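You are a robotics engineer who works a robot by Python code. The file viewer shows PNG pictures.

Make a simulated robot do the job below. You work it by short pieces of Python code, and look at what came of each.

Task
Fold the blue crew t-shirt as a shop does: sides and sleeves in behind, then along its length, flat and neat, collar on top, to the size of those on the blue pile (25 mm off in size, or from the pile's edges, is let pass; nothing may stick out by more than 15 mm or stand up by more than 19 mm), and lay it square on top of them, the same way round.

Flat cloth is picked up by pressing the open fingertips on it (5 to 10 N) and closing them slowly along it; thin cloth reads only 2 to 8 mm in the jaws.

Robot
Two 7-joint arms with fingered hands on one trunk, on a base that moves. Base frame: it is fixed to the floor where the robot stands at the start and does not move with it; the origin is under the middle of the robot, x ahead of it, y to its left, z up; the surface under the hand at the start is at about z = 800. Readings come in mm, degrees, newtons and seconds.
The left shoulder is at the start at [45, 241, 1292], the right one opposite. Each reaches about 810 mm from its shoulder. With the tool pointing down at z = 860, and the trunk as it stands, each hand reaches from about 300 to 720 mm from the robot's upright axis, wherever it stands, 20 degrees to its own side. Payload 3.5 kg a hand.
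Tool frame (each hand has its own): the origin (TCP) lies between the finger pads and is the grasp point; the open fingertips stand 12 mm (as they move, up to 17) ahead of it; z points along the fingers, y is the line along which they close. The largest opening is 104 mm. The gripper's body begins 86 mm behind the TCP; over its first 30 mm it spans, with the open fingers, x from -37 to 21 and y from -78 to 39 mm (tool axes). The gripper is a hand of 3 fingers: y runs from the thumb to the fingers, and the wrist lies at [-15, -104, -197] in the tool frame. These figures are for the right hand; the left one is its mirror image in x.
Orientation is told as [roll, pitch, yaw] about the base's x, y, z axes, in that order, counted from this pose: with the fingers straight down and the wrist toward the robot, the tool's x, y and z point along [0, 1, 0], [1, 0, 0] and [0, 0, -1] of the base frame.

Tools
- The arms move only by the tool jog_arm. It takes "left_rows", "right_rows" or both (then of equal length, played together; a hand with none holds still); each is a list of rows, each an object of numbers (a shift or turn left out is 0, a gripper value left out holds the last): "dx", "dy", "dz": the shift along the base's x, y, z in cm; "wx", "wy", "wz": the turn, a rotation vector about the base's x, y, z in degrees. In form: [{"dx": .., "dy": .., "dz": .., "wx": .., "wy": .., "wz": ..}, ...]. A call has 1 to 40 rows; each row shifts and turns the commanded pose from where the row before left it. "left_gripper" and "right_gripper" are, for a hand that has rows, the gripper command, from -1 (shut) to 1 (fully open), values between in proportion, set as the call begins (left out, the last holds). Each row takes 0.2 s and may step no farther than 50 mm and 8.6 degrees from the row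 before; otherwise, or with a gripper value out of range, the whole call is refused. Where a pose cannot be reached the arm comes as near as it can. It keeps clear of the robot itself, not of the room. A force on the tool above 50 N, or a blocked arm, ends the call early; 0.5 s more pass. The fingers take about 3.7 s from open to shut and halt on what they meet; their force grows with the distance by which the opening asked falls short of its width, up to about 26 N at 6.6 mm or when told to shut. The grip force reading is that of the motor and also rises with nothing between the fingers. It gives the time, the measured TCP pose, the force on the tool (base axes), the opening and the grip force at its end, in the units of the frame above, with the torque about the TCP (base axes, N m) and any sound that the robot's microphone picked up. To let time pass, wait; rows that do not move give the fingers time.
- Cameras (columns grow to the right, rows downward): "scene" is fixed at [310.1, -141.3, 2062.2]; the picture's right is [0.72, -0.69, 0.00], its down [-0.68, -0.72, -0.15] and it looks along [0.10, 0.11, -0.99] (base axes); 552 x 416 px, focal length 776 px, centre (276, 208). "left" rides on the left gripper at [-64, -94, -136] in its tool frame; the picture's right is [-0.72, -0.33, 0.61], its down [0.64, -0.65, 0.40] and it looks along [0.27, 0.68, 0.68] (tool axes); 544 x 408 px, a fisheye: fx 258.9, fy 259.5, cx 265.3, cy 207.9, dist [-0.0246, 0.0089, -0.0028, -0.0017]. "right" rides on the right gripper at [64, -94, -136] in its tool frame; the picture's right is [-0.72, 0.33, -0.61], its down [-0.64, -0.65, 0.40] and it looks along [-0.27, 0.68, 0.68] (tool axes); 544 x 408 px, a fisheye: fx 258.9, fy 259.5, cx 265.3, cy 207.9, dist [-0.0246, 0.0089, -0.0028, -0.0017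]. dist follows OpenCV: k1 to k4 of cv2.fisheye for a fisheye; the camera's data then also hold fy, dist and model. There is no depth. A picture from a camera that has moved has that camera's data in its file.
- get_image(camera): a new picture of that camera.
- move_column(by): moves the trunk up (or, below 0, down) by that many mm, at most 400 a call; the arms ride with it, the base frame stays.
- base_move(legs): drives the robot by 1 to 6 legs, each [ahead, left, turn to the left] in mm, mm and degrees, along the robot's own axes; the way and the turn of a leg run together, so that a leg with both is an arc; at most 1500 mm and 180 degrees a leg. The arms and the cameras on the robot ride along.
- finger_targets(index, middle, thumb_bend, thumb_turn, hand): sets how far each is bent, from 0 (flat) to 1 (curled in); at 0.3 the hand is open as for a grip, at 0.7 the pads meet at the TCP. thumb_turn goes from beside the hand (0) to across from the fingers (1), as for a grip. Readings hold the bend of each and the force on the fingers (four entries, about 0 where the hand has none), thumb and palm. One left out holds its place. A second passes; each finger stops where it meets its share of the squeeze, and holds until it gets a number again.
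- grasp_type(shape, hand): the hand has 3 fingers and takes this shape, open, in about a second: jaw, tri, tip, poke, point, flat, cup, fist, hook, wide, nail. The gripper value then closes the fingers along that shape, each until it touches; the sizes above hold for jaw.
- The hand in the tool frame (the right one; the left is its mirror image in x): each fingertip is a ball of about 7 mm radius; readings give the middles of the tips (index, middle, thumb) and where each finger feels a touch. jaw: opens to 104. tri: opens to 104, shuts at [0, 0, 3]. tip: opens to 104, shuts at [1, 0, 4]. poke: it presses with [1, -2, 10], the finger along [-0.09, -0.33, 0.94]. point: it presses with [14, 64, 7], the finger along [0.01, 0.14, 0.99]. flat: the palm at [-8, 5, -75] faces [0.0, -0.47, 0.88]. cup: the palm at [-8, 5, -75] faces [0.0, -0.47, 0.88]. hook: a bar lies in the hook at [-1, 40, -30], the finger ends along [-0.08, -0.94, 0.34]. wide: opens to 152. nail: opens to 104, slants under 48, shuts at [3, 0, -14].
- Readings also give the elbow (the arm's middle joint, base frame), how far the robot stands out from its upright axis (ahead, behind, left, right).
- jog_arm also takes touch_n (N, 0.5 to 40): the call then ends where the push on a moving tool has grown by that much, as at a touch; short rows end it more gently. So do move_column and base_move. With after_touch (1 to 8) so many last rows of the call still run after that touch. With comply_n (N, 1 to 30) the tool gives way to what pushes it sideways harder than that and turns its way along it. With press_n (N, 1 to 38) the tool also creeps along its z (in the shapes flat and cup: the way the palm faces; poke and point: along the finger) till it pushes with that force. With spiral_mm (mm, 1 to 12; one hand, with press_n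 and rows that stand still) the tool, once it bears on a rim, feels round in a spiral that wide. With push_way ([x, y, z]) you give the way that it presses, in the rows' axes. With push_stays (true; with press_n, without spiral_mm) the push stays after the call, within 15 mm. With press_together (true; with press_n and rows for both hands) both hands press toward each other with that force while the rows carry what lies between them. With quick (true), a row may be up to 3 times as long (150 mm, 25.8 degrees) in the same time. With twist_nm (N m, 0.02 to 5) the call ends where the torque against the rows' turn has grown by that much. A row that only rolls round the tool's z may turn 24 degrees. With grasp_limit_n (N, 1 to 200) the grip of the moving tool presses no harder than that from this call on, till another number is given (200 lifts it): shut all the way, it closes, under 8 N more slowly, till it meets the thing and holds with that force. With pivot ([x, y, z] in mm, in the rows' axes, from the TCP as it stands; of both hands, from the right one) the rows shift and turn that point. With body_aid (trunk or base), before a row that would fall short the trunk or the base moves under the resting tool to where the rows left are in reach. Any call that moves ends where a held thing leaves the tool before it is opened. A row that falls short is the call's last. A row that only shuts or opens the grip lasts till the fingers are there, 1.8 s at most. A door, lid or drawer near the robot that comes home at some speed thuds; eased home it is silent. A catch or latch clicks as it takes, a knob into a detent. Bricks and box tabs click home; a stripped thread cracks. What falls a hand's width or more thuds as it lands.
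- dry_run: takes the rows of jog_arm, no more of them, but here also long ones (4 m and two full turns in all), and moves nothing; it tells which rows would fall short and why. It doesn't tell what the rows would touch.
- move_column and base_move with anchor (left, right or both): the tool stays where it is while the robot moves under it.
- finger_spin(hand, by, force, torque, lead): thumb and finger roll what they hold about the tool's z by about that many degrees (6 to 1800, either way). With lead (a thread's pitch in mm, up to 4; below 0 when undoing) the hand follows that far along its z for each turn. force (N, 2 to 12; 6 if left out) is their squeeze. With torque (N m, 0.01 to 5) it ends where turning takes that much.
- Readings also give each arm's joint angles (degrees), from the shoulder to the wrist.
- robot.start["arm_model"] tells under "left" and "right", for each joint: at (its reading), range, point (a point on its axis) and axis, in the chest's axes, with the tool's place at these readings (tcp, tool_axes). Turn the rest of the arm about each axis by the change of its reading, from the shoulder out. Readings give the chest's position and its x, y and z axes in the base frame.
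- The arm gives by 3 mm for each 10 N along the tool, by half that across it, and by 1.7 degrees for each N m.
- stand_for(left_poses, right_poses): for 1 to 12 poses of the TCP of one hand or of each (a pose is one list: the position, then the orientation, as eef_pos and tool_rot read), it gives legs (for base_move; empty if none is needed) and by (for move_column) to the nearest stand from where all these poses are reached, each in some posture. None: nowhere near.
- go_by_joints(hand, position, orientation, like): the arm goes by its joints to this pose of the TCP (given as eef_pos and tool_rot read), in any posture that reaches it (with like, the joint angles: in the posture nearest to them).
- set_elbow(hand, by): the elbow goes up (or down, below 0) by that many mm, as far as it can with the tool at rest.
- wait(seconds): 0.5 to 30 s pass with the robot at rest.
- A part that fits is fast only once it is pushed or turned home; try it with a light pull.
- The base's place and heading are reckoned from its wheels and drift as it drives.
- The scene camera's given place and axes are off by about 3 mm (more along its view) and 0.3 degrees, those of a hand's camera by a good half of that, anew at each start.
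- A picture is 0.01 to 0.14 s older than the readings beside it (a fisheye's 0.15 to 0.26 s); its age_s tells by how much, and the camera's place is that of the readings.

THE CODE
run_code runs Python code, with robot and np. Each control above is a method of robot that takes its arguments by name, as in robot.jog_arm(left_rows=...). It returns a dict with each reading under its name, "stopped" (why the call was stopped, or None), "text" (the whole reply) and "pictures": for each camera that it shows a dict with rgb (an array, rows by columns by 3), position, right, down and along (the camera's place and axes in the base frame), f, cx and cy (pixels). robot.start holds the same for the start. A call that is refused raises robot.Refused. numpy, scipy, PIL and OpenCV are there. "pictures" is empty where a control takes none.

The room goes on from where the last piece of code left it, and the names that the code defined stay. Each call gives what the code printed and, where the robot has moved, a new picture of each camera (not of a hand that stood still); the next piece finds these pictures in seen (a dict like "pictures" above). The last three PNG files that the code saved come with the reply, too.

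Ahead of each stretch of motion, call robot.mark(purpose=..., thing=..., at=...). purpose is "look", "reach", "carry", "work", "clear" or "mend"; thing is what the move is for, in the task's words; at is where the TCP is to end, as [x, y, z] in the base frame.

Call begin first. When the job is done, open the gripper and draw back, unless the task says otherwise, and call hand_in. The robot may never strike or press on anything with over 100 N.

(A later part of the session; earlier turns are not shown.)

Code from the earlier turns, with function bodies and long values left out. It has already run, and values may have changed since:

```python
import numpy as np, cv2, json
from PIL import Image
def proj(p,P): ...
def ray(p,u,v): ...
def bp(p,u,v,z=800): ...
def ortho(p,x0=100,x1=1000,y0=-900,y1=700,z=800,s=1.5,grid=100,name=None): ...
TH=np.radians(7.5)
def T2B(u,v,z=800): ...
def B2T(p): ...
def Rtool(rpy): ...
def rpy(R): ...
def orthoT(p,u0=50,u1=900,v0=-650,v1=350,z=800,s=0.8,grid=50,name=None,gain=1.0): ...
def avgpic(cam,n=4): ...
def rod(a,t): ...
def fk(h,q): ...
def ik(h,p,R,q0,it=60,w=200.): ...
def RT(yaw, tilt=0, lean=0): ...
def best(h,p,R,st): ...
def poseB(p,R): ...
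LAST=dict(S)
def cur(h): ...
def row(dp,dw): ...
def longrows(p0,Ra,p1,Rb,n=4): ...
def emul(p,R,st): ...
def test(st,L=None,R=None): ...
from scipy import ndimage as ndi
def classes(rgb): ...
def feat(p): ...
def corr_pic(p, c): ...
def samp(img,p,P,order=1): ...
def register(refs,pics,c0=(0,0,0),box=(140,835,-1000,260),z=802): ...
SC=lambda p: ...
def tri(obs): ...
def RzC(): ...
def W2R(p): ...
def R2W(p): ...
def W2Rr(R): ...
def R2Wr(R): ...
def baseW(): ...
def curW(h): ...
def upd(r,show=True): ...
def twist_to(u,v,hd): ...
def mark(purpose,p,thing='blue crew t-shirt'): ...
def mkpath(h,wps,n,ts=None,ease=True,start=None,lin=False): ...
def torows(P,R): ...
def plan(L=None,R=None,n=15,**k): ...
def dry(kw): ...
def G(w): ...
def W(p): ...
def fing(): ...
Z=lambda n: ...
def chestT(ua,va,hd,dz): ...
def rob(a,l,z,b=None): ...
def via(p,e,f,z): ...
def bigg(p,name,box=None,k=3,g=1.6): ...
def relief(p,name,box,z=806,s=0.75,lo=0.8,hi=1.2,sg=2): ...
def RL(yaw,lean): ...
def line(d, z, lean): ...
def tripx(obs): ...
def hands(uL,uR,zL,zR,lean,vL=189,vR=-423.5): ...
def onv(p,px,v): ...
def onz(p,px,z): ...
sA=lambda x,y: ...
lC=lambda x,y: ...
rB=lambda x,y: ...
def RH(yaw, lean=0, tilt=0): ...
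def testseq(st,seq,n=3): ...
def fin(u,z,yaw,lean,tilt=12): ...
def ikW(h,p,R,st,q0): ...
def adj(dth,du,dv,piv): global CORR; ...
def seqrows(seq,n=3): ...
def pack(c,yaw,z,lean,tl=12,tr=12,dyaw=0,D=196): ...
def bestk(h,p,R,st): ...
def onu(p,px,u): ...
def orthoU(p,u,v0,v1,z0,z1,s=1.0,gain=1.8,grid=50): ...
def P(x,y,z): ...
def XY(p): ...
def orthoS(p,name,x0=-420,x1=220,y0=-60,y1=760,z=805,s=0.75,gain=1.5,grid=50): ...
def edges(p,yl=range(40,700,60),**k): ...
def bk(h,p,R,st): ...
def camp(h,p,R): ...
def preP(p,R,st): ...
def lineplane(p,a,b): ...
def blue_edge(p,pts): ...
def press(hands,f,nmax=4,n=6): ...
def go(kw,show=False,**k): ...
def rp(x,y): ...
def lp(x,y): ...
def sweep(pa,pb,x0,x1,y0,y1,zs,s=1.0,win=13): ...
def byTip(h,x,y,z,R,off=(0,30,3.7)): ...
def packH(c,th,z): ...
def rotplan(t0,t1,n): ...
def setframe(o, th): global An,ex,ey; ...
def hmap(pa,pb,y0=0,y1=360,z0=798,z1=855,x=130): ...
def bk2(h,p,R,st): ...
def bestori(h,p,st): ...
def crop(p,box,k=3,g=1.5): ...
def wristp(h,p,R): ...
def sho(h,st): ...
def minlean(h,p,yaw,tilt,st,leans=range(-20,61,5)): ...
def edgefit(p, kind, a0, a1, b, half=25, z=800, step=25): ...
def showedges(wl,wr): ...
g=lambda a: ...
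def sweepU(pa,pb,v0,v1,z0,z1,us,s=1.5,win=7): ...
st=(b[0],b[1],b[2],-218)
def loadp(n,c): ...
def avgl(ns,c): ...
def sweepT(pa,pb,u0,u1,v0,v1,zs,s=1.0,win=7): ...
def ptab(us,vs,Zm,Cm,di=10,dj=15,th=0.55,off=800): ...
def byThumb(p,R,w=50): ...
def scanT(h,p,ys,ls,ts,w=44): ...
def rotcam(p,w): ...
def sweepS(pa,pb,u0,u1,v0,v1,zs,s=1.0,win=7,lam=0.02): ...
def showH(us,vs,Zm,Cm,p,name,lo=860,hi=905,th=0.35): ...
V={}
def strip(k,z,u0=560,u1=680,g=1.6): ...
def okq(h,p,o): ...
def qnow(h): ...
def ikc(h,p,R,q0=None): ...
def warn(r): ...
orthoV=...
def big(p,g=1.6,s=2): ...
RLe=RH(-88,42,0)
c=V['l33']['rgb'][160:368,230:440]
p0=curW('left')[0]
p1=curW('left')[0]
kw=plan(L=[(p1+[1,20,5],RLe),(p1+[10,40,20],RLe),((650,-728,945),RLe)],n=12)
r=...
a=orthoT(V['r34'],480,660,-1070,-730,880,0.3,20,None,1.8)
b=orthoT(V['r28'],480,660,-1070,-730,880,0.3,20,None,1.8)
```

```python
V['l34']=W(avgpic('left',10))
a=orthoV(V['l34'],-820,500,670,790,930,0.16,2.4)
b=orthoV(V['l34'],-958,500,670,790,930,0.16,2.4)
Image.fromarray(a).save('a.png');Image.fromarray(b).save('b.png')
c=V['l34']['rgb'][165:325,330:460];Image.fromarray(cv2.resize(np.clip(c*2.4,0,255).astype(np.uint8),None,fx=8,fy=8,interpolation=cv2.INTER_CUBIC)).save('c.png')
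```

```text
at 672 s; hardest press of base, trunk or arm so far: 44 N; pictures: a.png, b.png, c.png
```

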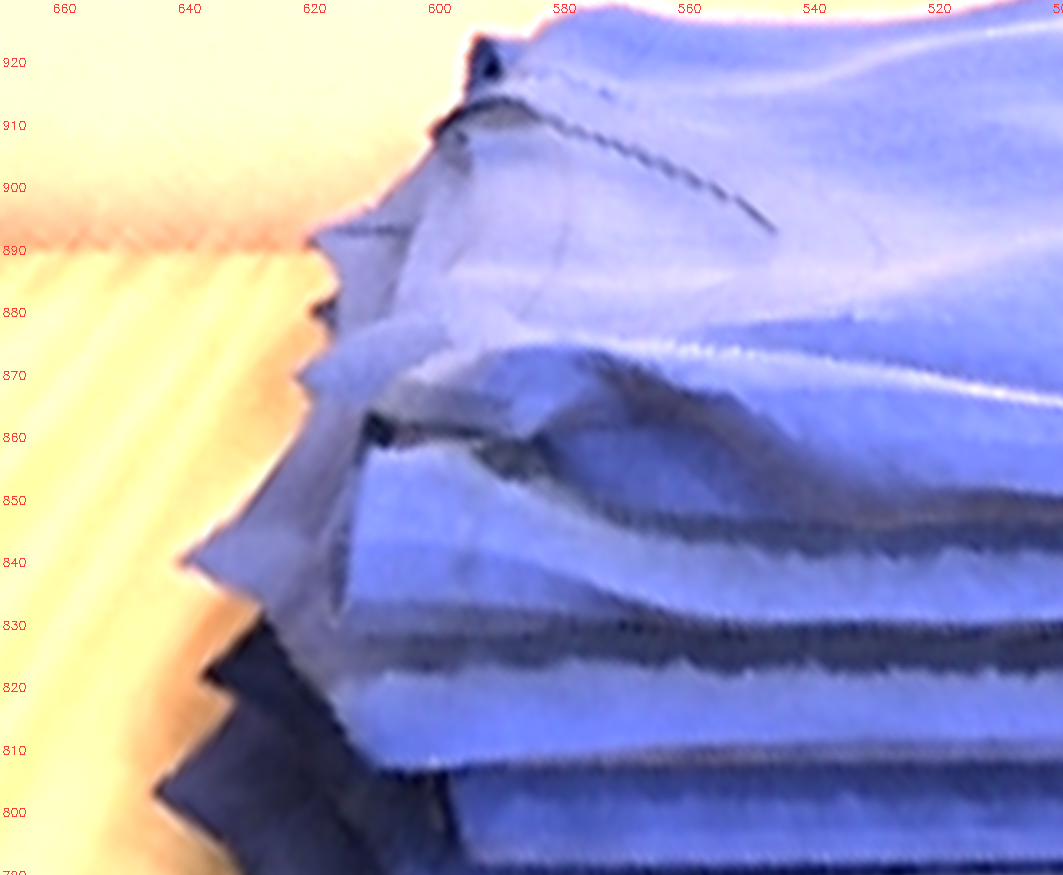

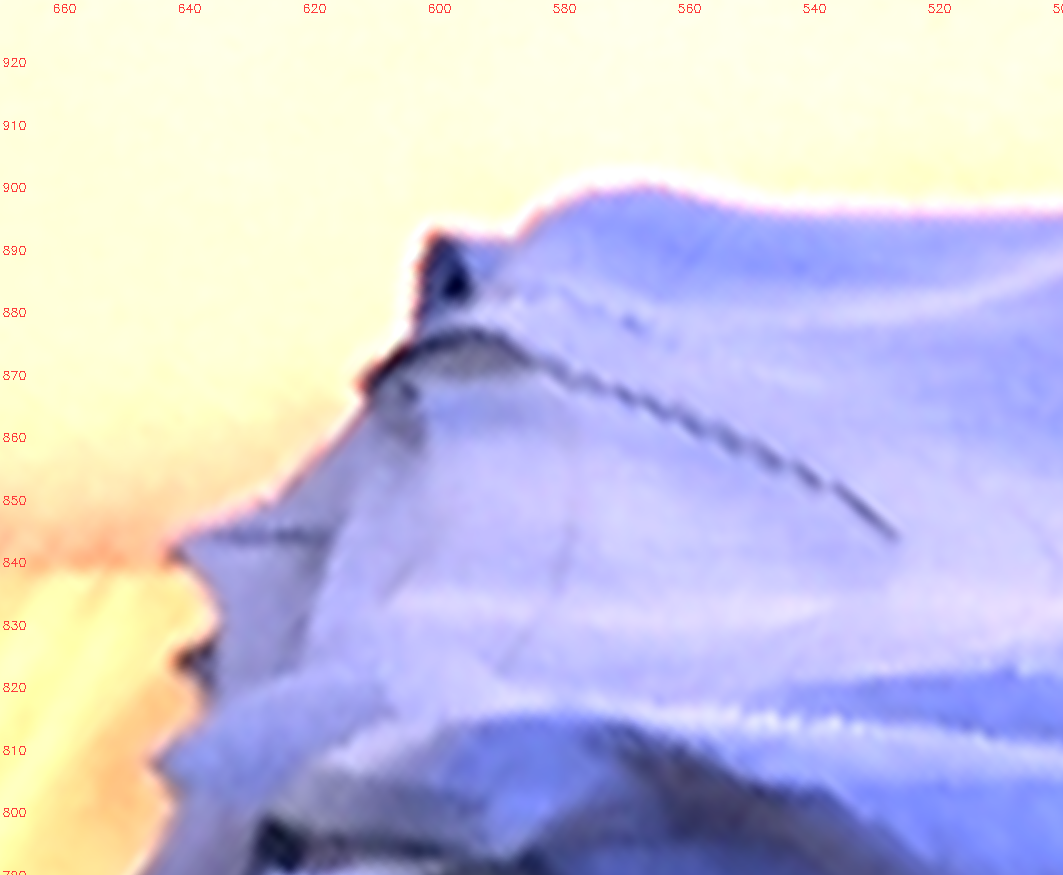

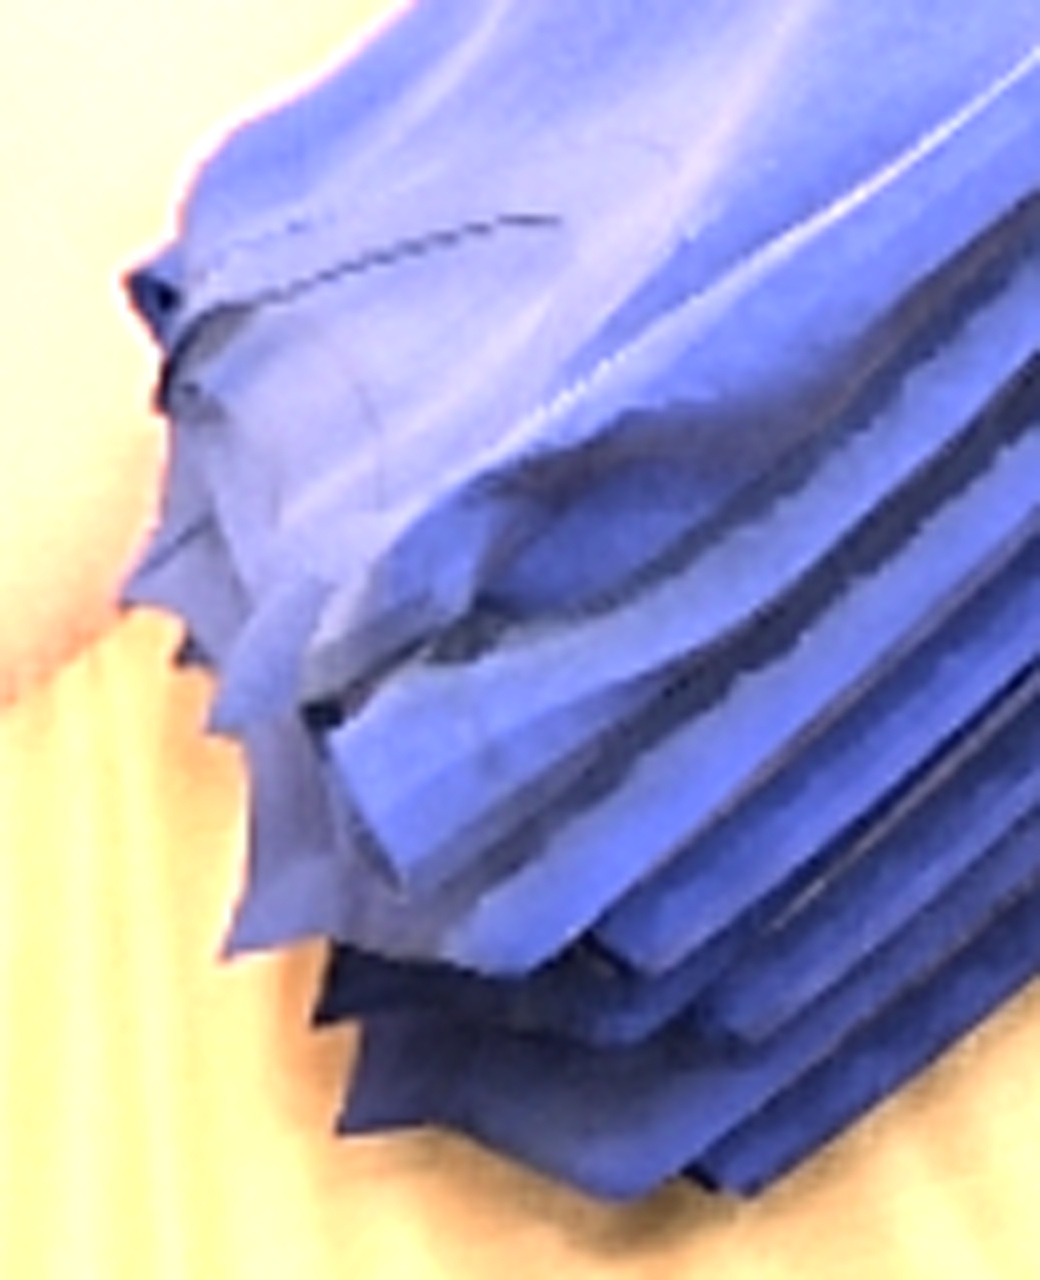

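```python
V['r34']=W(avgpic('right',12))
def enh(im,k=4):
    g=im.astype(np.float32).mean(2);d=g-ndi.gaussian_filter(g,14);return np.clip(128+d*k,0,255).astype(np.uint8)
rows=[]
for z in (874,):
    a=orthoT(V['r34'],490,650,-1050,-860,z,0.3,0,None,1.8);b=orthoT(V['l34'],490,650,-1050,-860,z,0.3,0,None,2.0)
    a2=orthoT(V['r34'],490,650,-1050,-860,z,0.3,20,None,1.8);b2=orthoT(V['l34'],490,650,-1050,-860,z,0.3,20,None,2.0)
    rows=[np.hstack([a2,b2]),np.hstack([np.dstack([enh(a,10)]*3),np.dstack([enh(b,5)]*3)])]
Image.fromarray(np.vstack(rows)).save('a.png')
a=orthoT(V['r34'],250,640,-1070,-730,880,0.55,20,None,1.8);b=orthoT(V['r28'],250,640,-1070,-730,880,0.55,20,None,1.8)
Image.fromarray(np.hstack([a,b])).save('b.png')
print(B2T(np.array(V['l34']['position'])),B2T(np.array(V['r34']['position'])))
```

```text
[ 580.97753886 -570.17868418  981.7       ] [ 320.03171956 -902.52732551 1182.5       ]
at 672 s; hardest press of base, trunk or arm so far: 44 N; pictures: a.png, b.png
```

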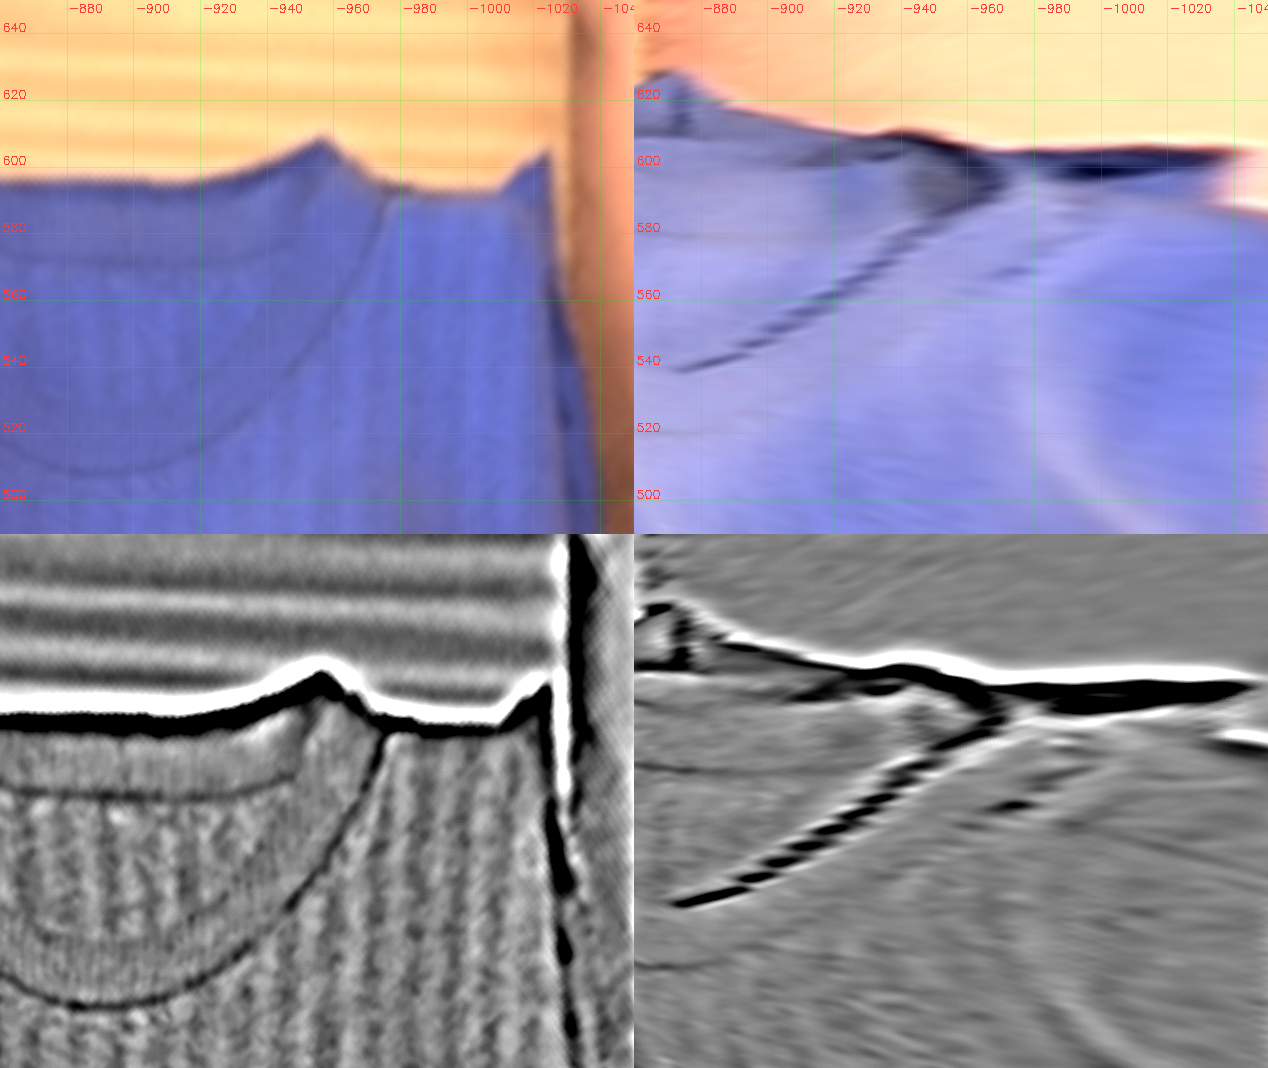

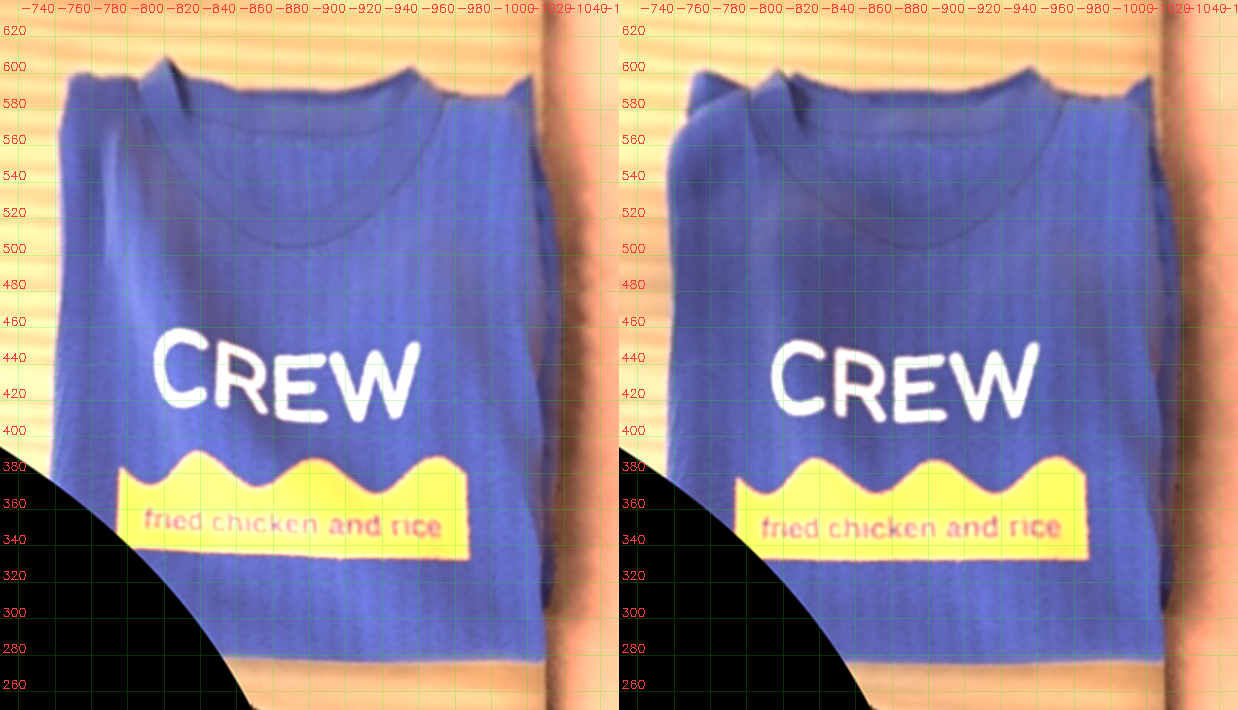

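```python
ims=[]
for z in (876,886,896):
    a=orthoT(V['r34'],320,480,-1000,-760,z,0.4,20,None,1.5);b=orthoT(V['l34'],320,480,-1000,-760,z,0.4,20,None,1.8)
    ims.append(np.hstack([a,b]))
Image.fromarray(np.vstack(ims)).save('a.png')
p=(572,-948,880)
for yaw in (-100,-90,-75,-60,-45,45,60):
    for tilt in ((-30,-15,0,15) if yaw<0 else (20,35,50)):
        out=[]
        for ln in ((20,30,40,50) if yaw<0 else (-20,-10,0,10)):
            R=RH(yaw,ln,tilt);q,e=bk2('right',p,R,st)
            out.append('%5.1f'%e)
        print(yaw,tilt,out,'wrist',wristp('right',p,RH(yaw,40 if yaw<0 else 0,tilt)).round())
```

```text
-100 -30 ['  3.7', '  5.4', '  9.2', ' 16.2'] wrist [ 494. -747.  938.]
-100 -15 [' 38.1', ' 38.9', ' 40.6', ' 45.7'] wrist [ 542. -740.  956.]
-100 0 [' 70.8', ' 70.5', ' 75.1', ' 78.5'] wrist [ 593. -742.  964.]
-100 15 ['105.7', '106.5', '109.1', '112.5'] wrist [ 643. -753.  962.]
-90 -30 ['  0.3', '  0.0', '  0.1', '  0.2'] wrist [ 461. -763.  938.]
-90 -15 [' 17.9', ' 15.5', ' 16.7', ' 21.1'] wrist [ 507. -749.  956.]
-90 0 [' 51.8', ' 49.4', ' 51.1', ' 53.3'] wrist [ 557. -742.  964.]
-90 15 [' 86.0', ' 84.0', ' 84.7', ' 84.6'] wrist [ 608. -744.  962.]
-75 -30 ['  0.2', '  0.3', '  0.0', '  0.0'] wrist [ 417. -799.  938.]
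-75 -15 ['  0.1', '  0.2', '  0.2', '  0.1'] wrist [ 457. -772.  956.]
-75 0 [' 25.2', ' 17.4', ' 14.0', ' 16.2'] wrist [ 504. -753.  964.]
-75 15 [' 56.7', ' 50.7', ' 48.4', ' 49.9'] wrist [ 554. -741.  962.]
-60 -30 ['  0.2', '  0.1', '  0.0', '  0.0'] wrist [ 383. -844.  938.]
-60 -15 ['  0.2', '  0.1', '  0.2', '  0.1'] wrist [ 416. -808.  956.]
-60 0 ['  0.9', '  0.1', '  0.1', '  0.2'] wrist [ 456. -777.  964.]
-60 15 [' 29.2', ' 18.2', ' 11.7', ' 12.0'] wrist [ 501. -753.  962.]
-45 -30 ['  0.3', '  0.1', '  0.2', '  0.1'] wrist [ 363. -896.  938.]
-45 -15 ['  0.1', '  0.1', '  0.1', '  0.1'] wrist [ 385. -853.  956.]
-45 0 ['  0.1', '  0.1', '  0.1', '  0.0'] wrist [ 416. -813.  964.]
-45 15 ['  3.1', '  0.1', '  0.3', '  0.1'] wrist [ 453. -778.  962.]
45 20 [' 63.8', ' 60.3', ' 55.0', ' 51.4'] wrist [ 461. -984. 1070.]
45 35 [' 31.8', ' 23.6', ' 17.8', ' 13.4'] wrist [ 427. -950. 1050.]
45 50 ['  0.3', '  0.1', '  0.1', '  0.2'] wrist [ 399. -922. 1018.]
60 20 [' 70.9', ' 70.1', ' 71.1', ' 75.6'] wrist [  474. -1011.  1070.]
60 35 [' 36.2', ' 37.3', ' 39.7', ' 43.8'] wrist [ 433. -988. 1050.]
60 50 ['  2.0', '  3.9', '  6.9', ' 11.0'] wrist [ 398. -967. 1018.]
at 672 s; hardest press of base, trunk or arm so far: 44 N; pictures: a.png
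```

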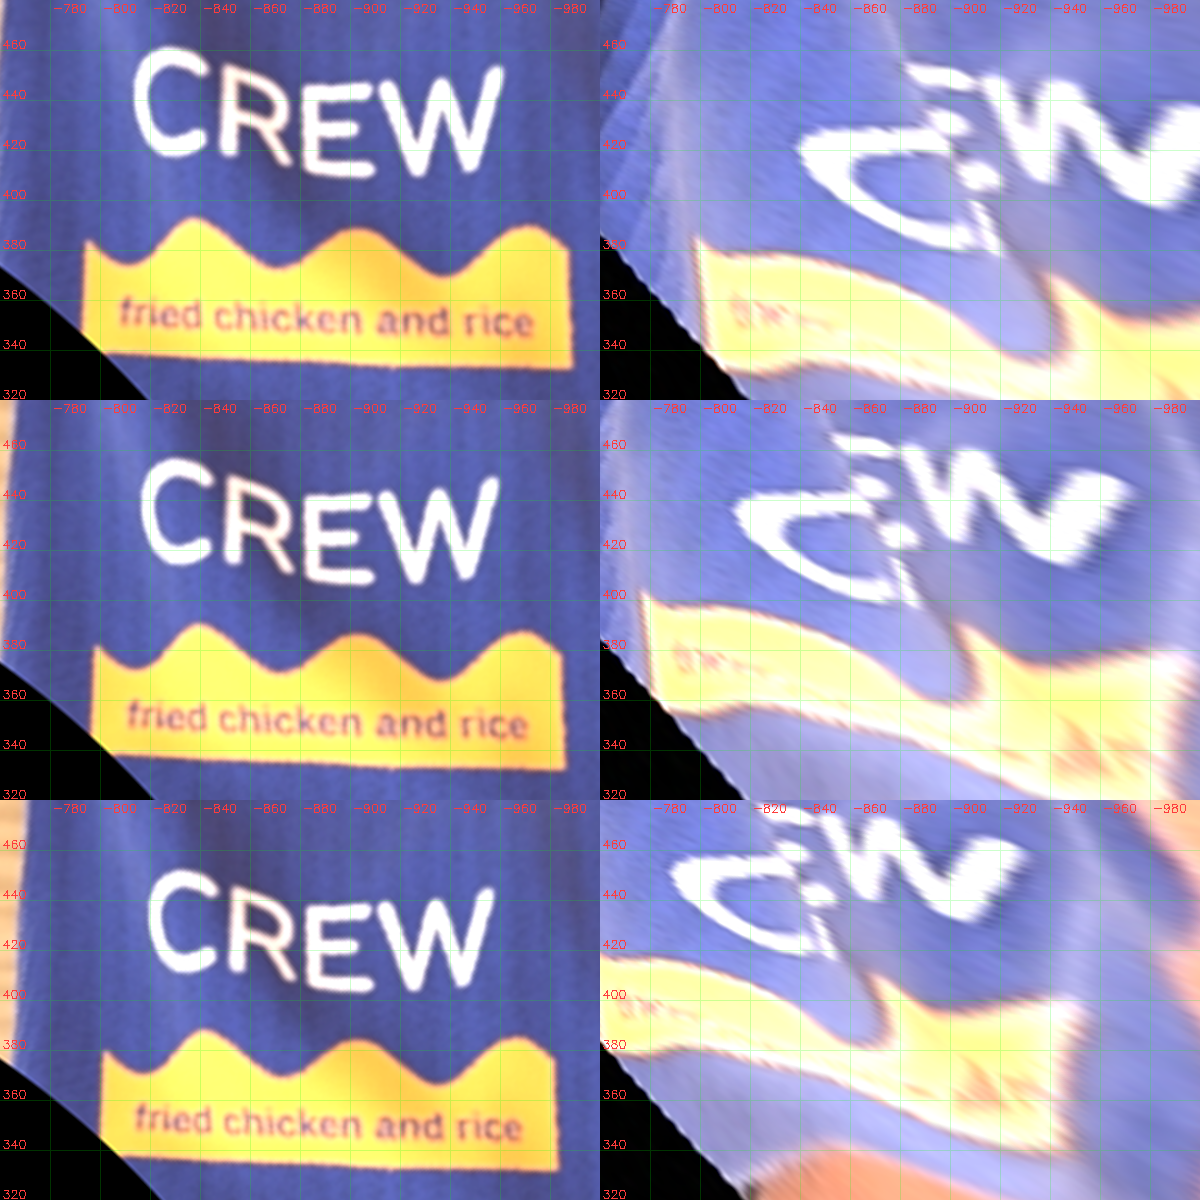

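```python
zs=np.arange(860,910,1.0)
us,vs,Zm,Cm=sweepS(V['l28'],rotcam(V['r28'],(0,-0.6,0)),260,635,-1045,-750,zs)
ptab(us,vs,Zm,Cm,di=15,dj=12)
showH(us,vs,Zm,Cm,V['r28'],'a.png')
a=orthoV(V['l34'],-850,260,670,800,930,0.35,2.4)
Image.fromarray(a).save('b.png')
```

```text
v  755  767  779  791  803  815  827  839  851  863  875  887  899  911  923  935  947  959  971  983  995 1007 1019 1031 1043
 630    .    .    .    .    .    .    .    .    .    .    .    .    .    .    .    .    .    .    .    .    .    .    .   69    .
 615    .    .    .    .    .    .    .    .    .    .    .    .    .    .    .    .    .    .    .    .    .    .    .    .    .
 600    .    .    .    .    .    .    .    .    .    .    .    .    .    .    .    .    .    .    .    .    .    .    .   75   79
 585    .    .   60    .    .    .    .    .    .    .    .    .    .    .    .    .    .    .    .    .    .    .    .   76   76
 570    .   62   61    .    .    .    .    .   74   73    .    .    .    .    .    .    .   79   80   80   88    .    .   77   76
 555    .   62    .   84   81   78    .    .   73   72   70   69   68   69    .    .   78   78   77   78   85    .    .   78   76
 540    .   88   84   81   80   80    .    .    .   96   95    .   69   69    .    .   77   75   75   78   79   84   81    .  106
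 525   77    .   83   81   81   83    .    .    .    .    .    .   70    .    .   73   75   75  105   78   80   83   82    .  107
 510    .    .   83   81   82   62   87   86    .    .    .    .   70   70   72   73   76  105  105  108   81   83   82   84    .
 495   72    .   83   81   83   63   89   88    .   78   75   72   71   71   74   76   79   82  105  108   83   83   82   82    .
 480   72    .   82   81  106   88   91   89   84   79   75   73   72   73   77   79   83   85   88  108   85   84   83   81    .
 465    .   84   82   81  106   88   91   89   85   79   76   75   74   76   79   81   84   87   90  109   87   85   84   81  109
 450   82   83   82   81   81   88   91   89   87   81   77   76   76   79   80   81   87   90   92   92   65   87   84   81    .
 435   81   83   82   81   81   87   89   91   88   83   79   78   79   80   80   82   86   90   93   93   63   63    .   81    .
 420   79   85   83   80   80   85   88   92   90   84   81   80   82   81   81   82   86   91   93   93   93   63   63   79   77
 405   78   86   84   80   79   82   88   92   91   87   84   84   85   84   83   84   88   93   93   94   94   63    .    .    .
 390    .    .   85   80   79   81   87   92   92   89   87   87   87   84   84   85   90   94   92   91   94   94    .    .    .
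 375    .    .    .   80   79   81   85   90   90   89   88   88   87   85   84   85   94   95   91   90   93   96    .    .    .
 360    .    .    .    .   80   81   82   85   87   88   87   86   86   88   90   91   94   94   91   89   91   95    .    .    .
 345    .    .    .    .    .    .   82   84   86   88   86   84   85   88   91   92   94   93   92   89   89   91    .   83  108
 330    .    .    .    .    .    .    .   84   84   85   84   83   83   86   89   91   94   93   92   90   89   90   86   82  106
 315    .    .    .    .    .    .    .    .   84   84   83   82   81   83   86   90   92   93   92   91   89   90   60   82   82
 300    .    .    .    .    .    .    .    .    .   84   84   82   81   81   82   86   89   91   91   91   90   60   60    .    .
 285    .    .    .    .    .    .    .    .    .    .   83   81   80   80   80    .    .    .   90    .   90    .    .    .    .
 270    .    .    .    .    .    .    .    .    .    .    .    .    .    .    .    .    .    .    .    .    .    .    .    .    .
at 672 s; hardest press of base, trunk or arm so far: 44 N; pictures: a.png, b.png
```

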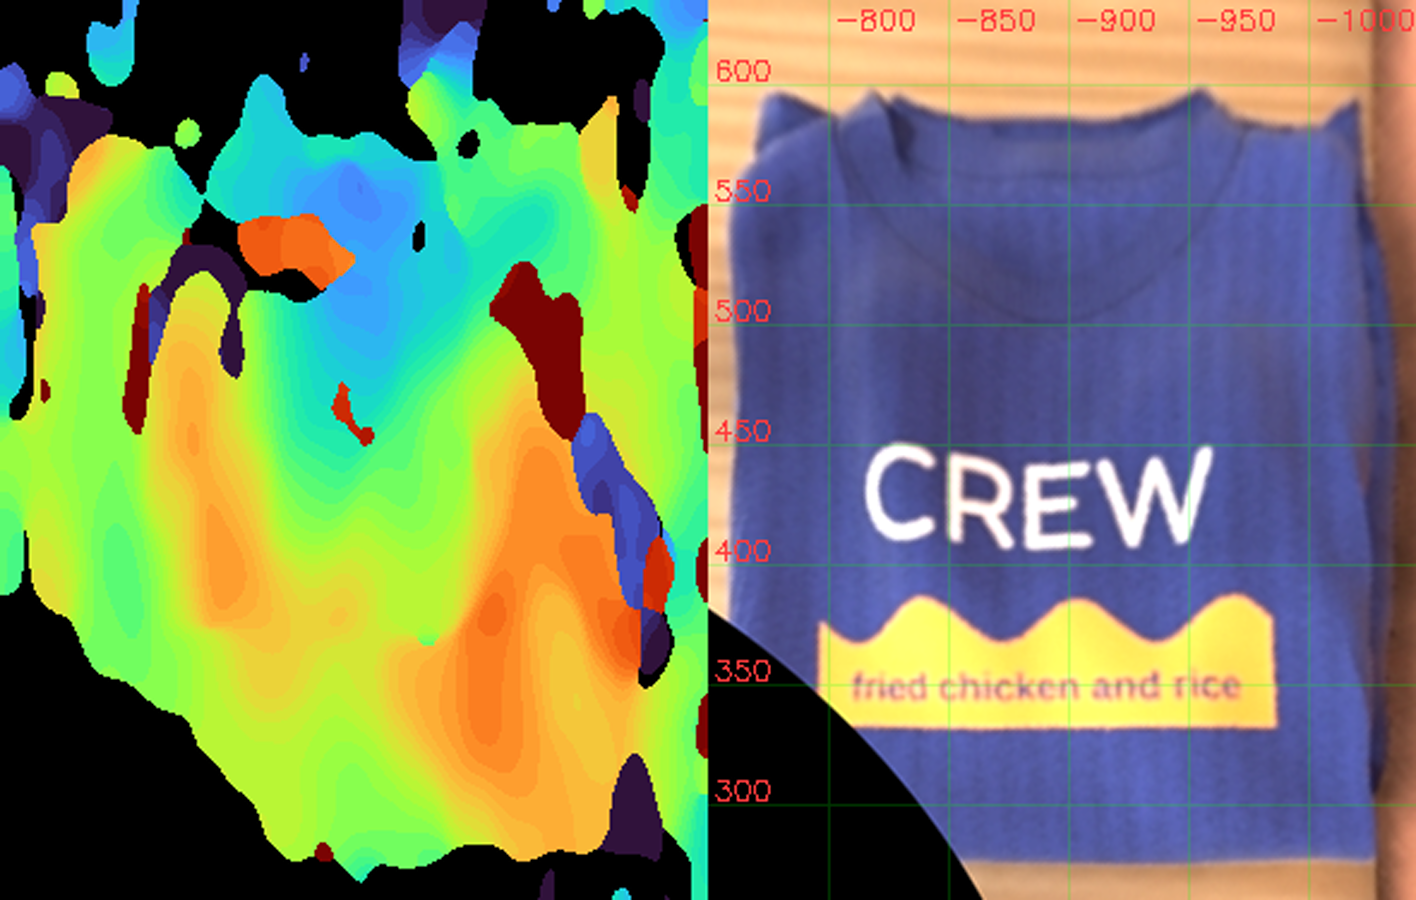

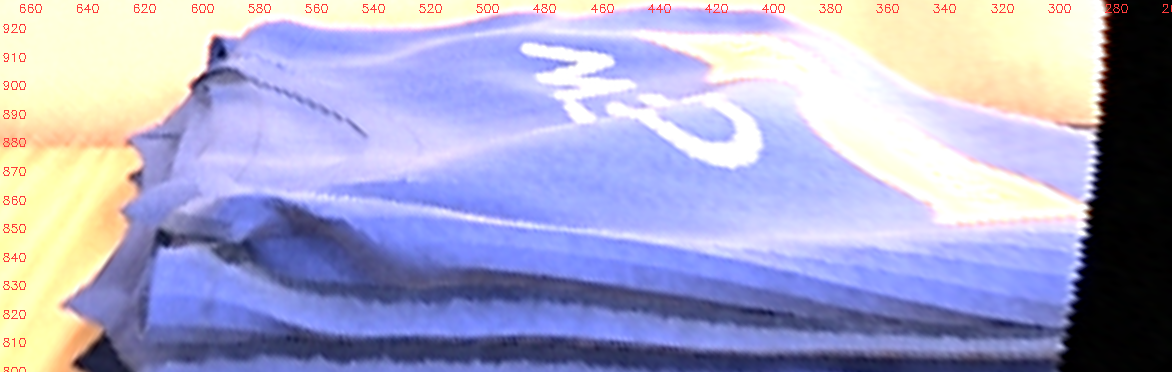

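```python
for yaw,ln,tl in [(-90,8,-28),(-90,8,-35),(-80,8,-28),(-80,8,-22),(-70,8,-20),(-70,8,-28),(-60,10,-20)]:
    R=RH(yaw,ln,tl);out=[]
    for p in [(553,-1012,884),(553,-1002,884),(580,-1002,884),(584,-1002,915)]:
        q,e=bk2('right',p,R,st);c,Rc=chestT(*st);el=c+Rc@fk('right',q)[2][3]
        out.append('%.1f'%e)
    print(yaw,ln,tl,out,np.round(q).astype(int),el.round(),'tips',[(R@np.array(t)).round(1) for t in ([6,20,4],[-11,20,4],[0,-21,3])])
print(np.round(qnow('right')))
print([j['range'] for j in robot.start['arm_model']['right']['joints']] if 'joints' in robot.start['arm_model']['right'] else robot.start['arm_model']['right'])
```

```text
-90 8 -28 ['3.7', '0.3', '23.1', '24.2'] [ 104    5 -103   24   56  -52  101] [ 186. -770. 1069.] tips [array([  7.2, -19.9,   2.1]), array([ -7.8, -21. ,  -5.8]), array([ 1.4, 20.4, -5.5])]
-90 8 -35 ['0.2', '0.1', '7.1', '8.5'] [101   0 -83  11  41 -45  96] [ 200. -746. 1059.] tips [array([  7.2, -19.8,   2.9]), array([ -6.7, -21.1,  -6.7]), array([ 1.7, 20.5, -5.4])]
-80 8 -28 ['0.2', '0.2', '12.8', '15.5'] [103   4 -95  17  59 -44  84] [ 188. -767. 1065.] tips [array([ 10.5, -18.4,   2.1]), array([ -4.1, -22.1,  -5.8]), array([-2.2, 20.4, -5.5])]
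-80 8 -22 ['7.4', '3.5', '26.5', '28.6'] [ 106    6 -106   24   65  -49   87] [ 182. -776. 1074.] tips [array([ 10.4, -18.5,   1.3]), array([ -4.9, -22.1,  -5. ]), array([-2.4, 20.3, -5.7])]
-70 8 -20 ['6.5', '2.4', '25.6', '28.2'] [ 106    8 -107   24   73  -44   73] [ 176. -784. 1076.] tips [array([ 13.4, -16.4,   1.1]), array([ -1.3, -22.7,  -4.7]), array([-6. , 19.5, -5.7])]
-70 8 -28 ['0.2', '0.2', '10.7', '12.5'] [102   4 -87  11  66 -38  63] [ 189. -765. 1065.] tips [array([ 13.6, -16.3,   2.1]), array([ -0.2, -22.4,  -5.8]), array([-5.7, 19.7, -5.5])]
-60 10 -20 ['3.0', '0.3', '18.4', '22.1'] [103   0 -89   4  77 -37  42] [ 200. -746. 1066.] tips [array([ 16.1, -13.8,   1.8]), array([  2.7, -22.7,  -3.9]), array([-9.2, 18. , -6.4])]
[111.  30. -55.  50.  66. -86. -18.]
{'at': [4.51, 10.77, -13.9, 143.28, 0.23, -105.58, 17.49], 'range': [[-66.0, 170.0], [-23.0, 147.0], [-147.0, 147.0], [2.0, 144.0], [-164.0, 164.0], [-115.0, 115.0], [-172.0, 172.0]], 'point': [[20.0, -173.5, 0.0], [20.0, -240.5, 0.0], [27.0, -257.4, -88.6], [71.2, -290.1, -294.5], [141.1, -262.0, -238.9], [239.3, -206.9, -86.7], [275.3, -206.9, -128.3]], 'axis': [[0.0, -1.0, 0.0], [-0.9969, 0.0, -0.0786], [0.0772, -0.1869, -0.9793], [0.2251, -0.9536, 0.1998], [0.5188, 0.2909, 0.8039], [0.2285, -0.9533, 0.1975], [0.6543, 0.0001, -0.7563]], 'slides': [False, False, False, False, False, False, False], 'tcp': [356.8, -191.8, -276.5], 'tool_axes': [[-0.0012, 1.0, -0.0009], [0.9977, 0.0013, 0.0674], [0.0674, -0.0008, -0.9977]]}
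at 672 s; hardest press of base, trunk or arm so far: 44 N; pictures: none, as the robot has not moved
```

```python
for yaw in (-90,-78,-65):
  for ln in (8,14):
    for u in (540,550,566,576):
        res=None
        for tl in range(-20,-56,-2):
            q,e=bk2('right',(u,-1005,886),RH(yaw,ln,tl),st)
            if e<0.5 and q[3]>26: res=(tl,np.round(q).astype(int).tolist());break
        print(yaw,ln,u,res)
a=orthoT(V['r34'],460,620,-1070,-940,884,0.2,10,None,1.8)
Image.fromarray(a).save('a.png')
```

```text
-90 8 540 (-26, [101, 8, -93, 27, 47, -57, 99])
-90 8 550 (-30, [100, 9, -92, 28, 45, -54, 102])
-90 8 566 (-36, [98, 8, -90, 26, 41, -48, 106])
-90 8 576 (-42, [97, 10, -88, 29, 35, -44, 113])
-90 14 540 (-24, [101, 7, -96, 29, 41, -59, 102])
-90 14 550 (-28, [100, 8, -95, 30, 39, -56, 106])
-90 14 566 (-34, [98, 7, -92, 28, 35, -50, 110])
-90 14 576 (-40, [96, 9, -90, 30, 29, -46, 116])
-78 8 540 (-22, [102, 11, -93, 29, 54, -52, 83])
-78 8 550 (-26, [101, 11, -92, 29, 53, -48, 85])
-78 8 566 (-34, [99, 13, -89, 29, 51, -40, 89])
-78 8 576 (-40, [97, 13, -88, 29, 49, -35, 93])
-78 14 540 (-20, [102, 13, -96, 36, 46, -54, 91])
-78 14 550 (-22, [101, 10, -95, 31, 46, -50, 90])
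-78 14 566 (-28, [99, 9, -93, 27, 45, -44, 92])
-78 14 576 (-34, [98, 11, -91, 29, 42, -38, 96])
-65 8 540 (-20, [102, 15, -92, 30, 64, -45, 65])
-65 8 550 (-26, [100, 15, -90, 29, 66, -40, 64])
-65 8 566 (-38, [97, 17, -86, 27, 73, -29, 61])
-65 8 576 None
-65 14 540 (-20, [102, 19, -95, 42, 52, -44, 79])
-65 14 550 (-20, [101, 15, -94, 35, 54, -42, 74])
-65 14 566 (-26, [99, 13, -91, 28, 58, -35, 71])
-65 14 576 (-34, [97, 14, -89, 26, 62, -27, 69])
at 672 s; hardest press of base, trunk or arm so far: 44 N; pictures: a.png
```

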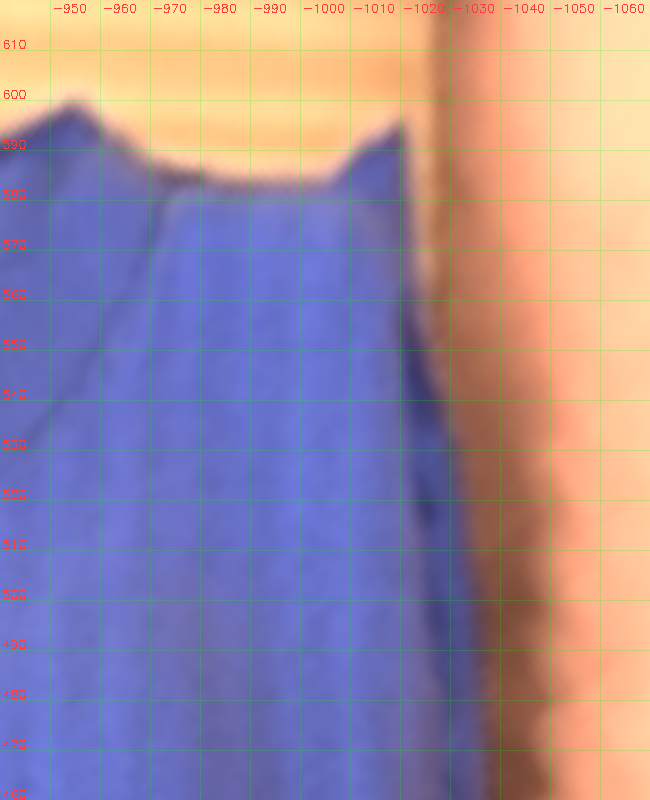

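```python
def orthoTool(p,h,x,y0,y1,z0,z1,s=0.25,gain=1.3):
    P0,R=curW(h)
    ys=np.arange(y0,y1,s);zs=np.arange(z0,z1,s);Zz,Y=np.meshgrid(zs,ys,indexing='ij')
    Q=P0+np.stack([np.full_like(Y,x),Y,Zz],-1)@R.T
    U,Vv=Q[...,0],Q[...,1]
    uv=proj(p,np.stack([U*np.cos(TH)-Vv*np.sin(TH),U*np.sin(TH)+Vv*np.cos(TH),Q[...,2]],-1)).astype(np.float32)
    im=cv2.remap(np.clip(p['rgb'].astype(float)*gain,0,255).astype(np.uint8),uv[...,0]-0.5,uv[...,1]-0.5,cv2.INTER_CUBIC)
    ov=im.copy()
    for y in range(int(y0/10)*10,int(y1),10): c=int((y-y0)/s);cv2.line(ov,(c,0),(c,im.shape[0]),(0,255,0),1);cv2.putText(im,str(y),(c+1,12),0,0.4,(0,0,255),1)
    for z in range(int(z0/10)*10,int(z1),10): c=int((z-z0)/s);cv2.line(ov,(0,c),(im.shape[1],c),(0,255,0),1);cv2.putText(im,str(z),(2,c),0,0.4,(0,0,255),1)
    return cv2.addWeighted(im,0.75,ov,0.25,0)
Image.fromarray(orthoTool(V['l34'],'right',0,-90,90,-130,30,0.2)).save('a.png')
```

```text
at 672 s; hardest press of base, trunk or arm so far: 44 N; pictures: a.png
```

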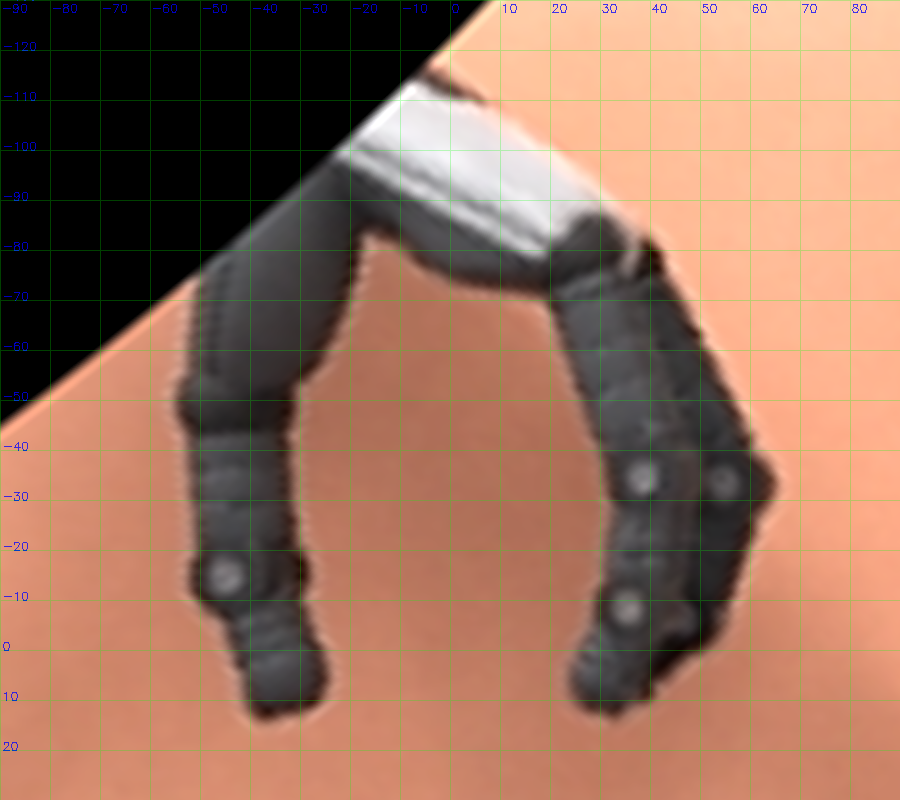

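```python
for k,p in V.items():
    if k[0]=='r': print(k,B2T(np.array(p['position'])).round(),end=' | ')
ks=[k for k in V if k[0]=='r'][-12:]
print(ks)
Image.fromarray(np.hstack([orthoT(V[k],260,630,-1070,-990,874,0.7,20,None,1.8) for k in ks])).save('a.png')
```

```text
r0 [ 199. -826. 1289.] | r1 [ 200. -826. 1289.] | r2 [ 217. -864. 1289.] | r3 [ 235. -911. 1276.] | r4 [ 342. -907. 1174.] | r5 [ 394. -895. 1142.] | r6 [ 451. -884. 1018.] | r7 [ 474. -879.  969.] | r8 [ 321. -900. 1184.] | r9 [ 259. -892. 1049.] | r10 [ 258. -892. 1010.] | r11 [ 246. -893. 1010.] | r12 [ 415. -871. 1000.] | r13 [ 414. -871.  961.] | r14 [ 439. -871.  958.] | r15 [ 455. -872.  948.] | r16 [ 468. -872.  940.] | r17 [ 322. -902. 1183.] | r18 [ 169. -880.  943.] | r19 [ 178. -880.  916.] | r20 [ 190. -882.  912.] | r21 [ 156. -889.  918.] | r22 [ 319. -901. 1183.] | r23 [ 451. -786. 1007.] | r24 [ 453. -785.  982.] | r25 [ 477. -783.  982.] | r26 [ 423. -866.  952.] | r27 [ 441. -871.  951.] | r28 [ 320. -903. 1183.] | r29 [ 320. -902. 1183.] | r30 [ 320. -903. 1182.] | r31 [ 320. -903. 1182.] | r32 [ 320. -903. 1182.] | r33 [ 320. -903. 1182.] | r34 [ 320. -903. 1182.] | ['r23', 'r24', 'r25', 'r26', 'r27', 'r28', 'r29', 'r30', 'r31', 'r32', 'r33', 'r34']
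at 672 s; hardest press of base, trunk or arm so far: 44 N; pictures: a.png
```

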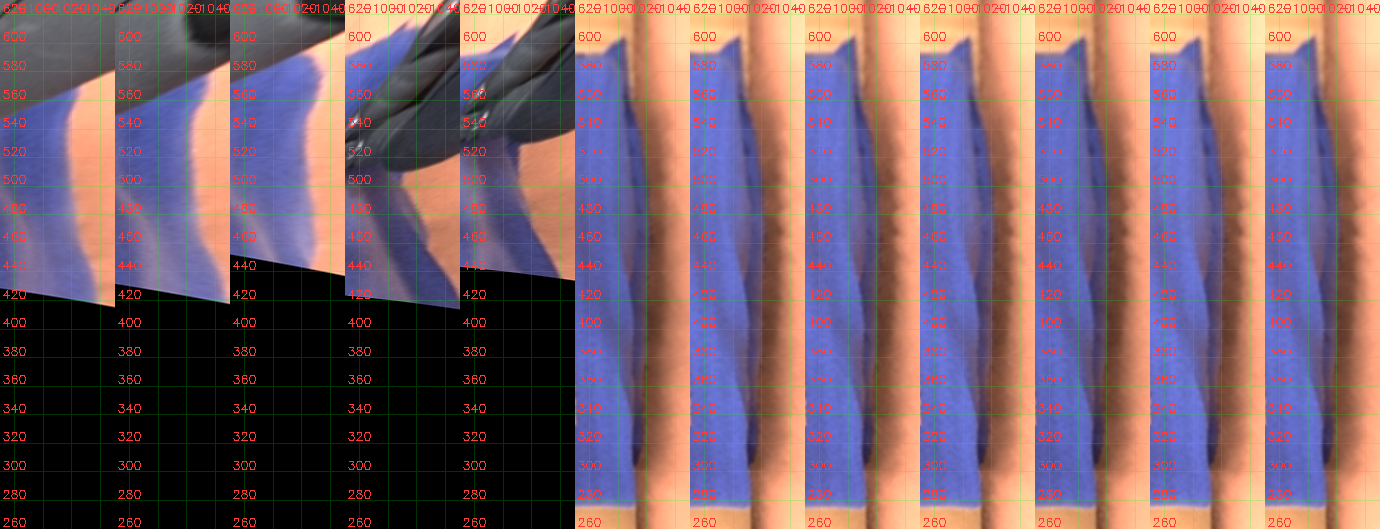

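```python
mark('reach',(545,-1012,884))
r=robot.grasp_type(shape='tip',hand='right');upd(r,True);fing();print(r['text'][:600])
V['l35']=W(avgpic('left',4))
Image.fromarray(orthoTool(V['l35'],'right',0,-90,90,-130,30,0.2)).save('a.png')
```

```text
t 673.4 stopped None baseW [ -28.9 -346.5  -33. ] chest [  50. -397. 1076.] pitch 14.7
  left [ 649.7 -728.   945. ] rot [  0.3 -42.2 -88.2] F [ 1.7  0.2 -0.7] w 35.5 gf 0.1 elb [ 482. -310. 1086.] q [ 110   18 -120   45   30   32   77]
  right [  400.8 -1000.   1058.6] rot [-11.8   2.7  -4.8] F [ 0.2 -0.   0.5] w 96.7 gf 0.1 elb [  87. -866. 1119.] q [111  30 -55  50  66 -86 -18]
  left tips [[-6.3, 24.8, 3.9], [11.2, 25.6, 4.8], [-0.8, -25.7, 3.3]] ff [0.0, 0.1, 0.0, 0.0, 0.0, 0.0] {'left_touch': [None, None, [4.6, -29.7, 11.4]]}
  right tips [[0.4, 57.0, 2.2], [-7.9, -3.0, -45.3], [0.2, -59.2, 2.2]] ff [0.0, 0.0, 0.0, 0.0, 0.1, 0.0] {'right_touch': [None, None, [3.6, -31.3, 12.4]]}
time: 673.4
left_eef_pos: [741.6, -620.9, 945.0]
left_tool_rot: [0.3, -42.2, -79.9]
left_contact_force: [1.7, 0.4, -0.7]
left_wrist_torque: [-0.18, 0.03, -0.25]
left_gripper_width: 35.5
left_grasp_force: 0.1
left_shape: jaw
left_bend: [0.56, 0.56, 0.56, 1.0]
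left_finger forces: [0.0, 0.1, 0.0, 0.0, 0.0, 0.0]
left_fingertips: [[-6.3, 24.8, 3.9], [11.2, 25.6, 4.8], [-0.8, -25.7, 3.3]]
left_joint angles: [110.3, 17.9, -120.5, 45.2, 29.9, 32.0, 77.0]
left_elbow: [515.0, -231.0, 1086.0]
right_eef_pos: [534.5, -925.9, 1058.6]
right_tool_rot: [-11.8, 2.7, 3.5]
right_contact_force: [0.2, 0.0, 0.5]
rig
at 676 s; hardest press of base, trunk or arm so far: 44 N; pictures: scene, right, a.png
```

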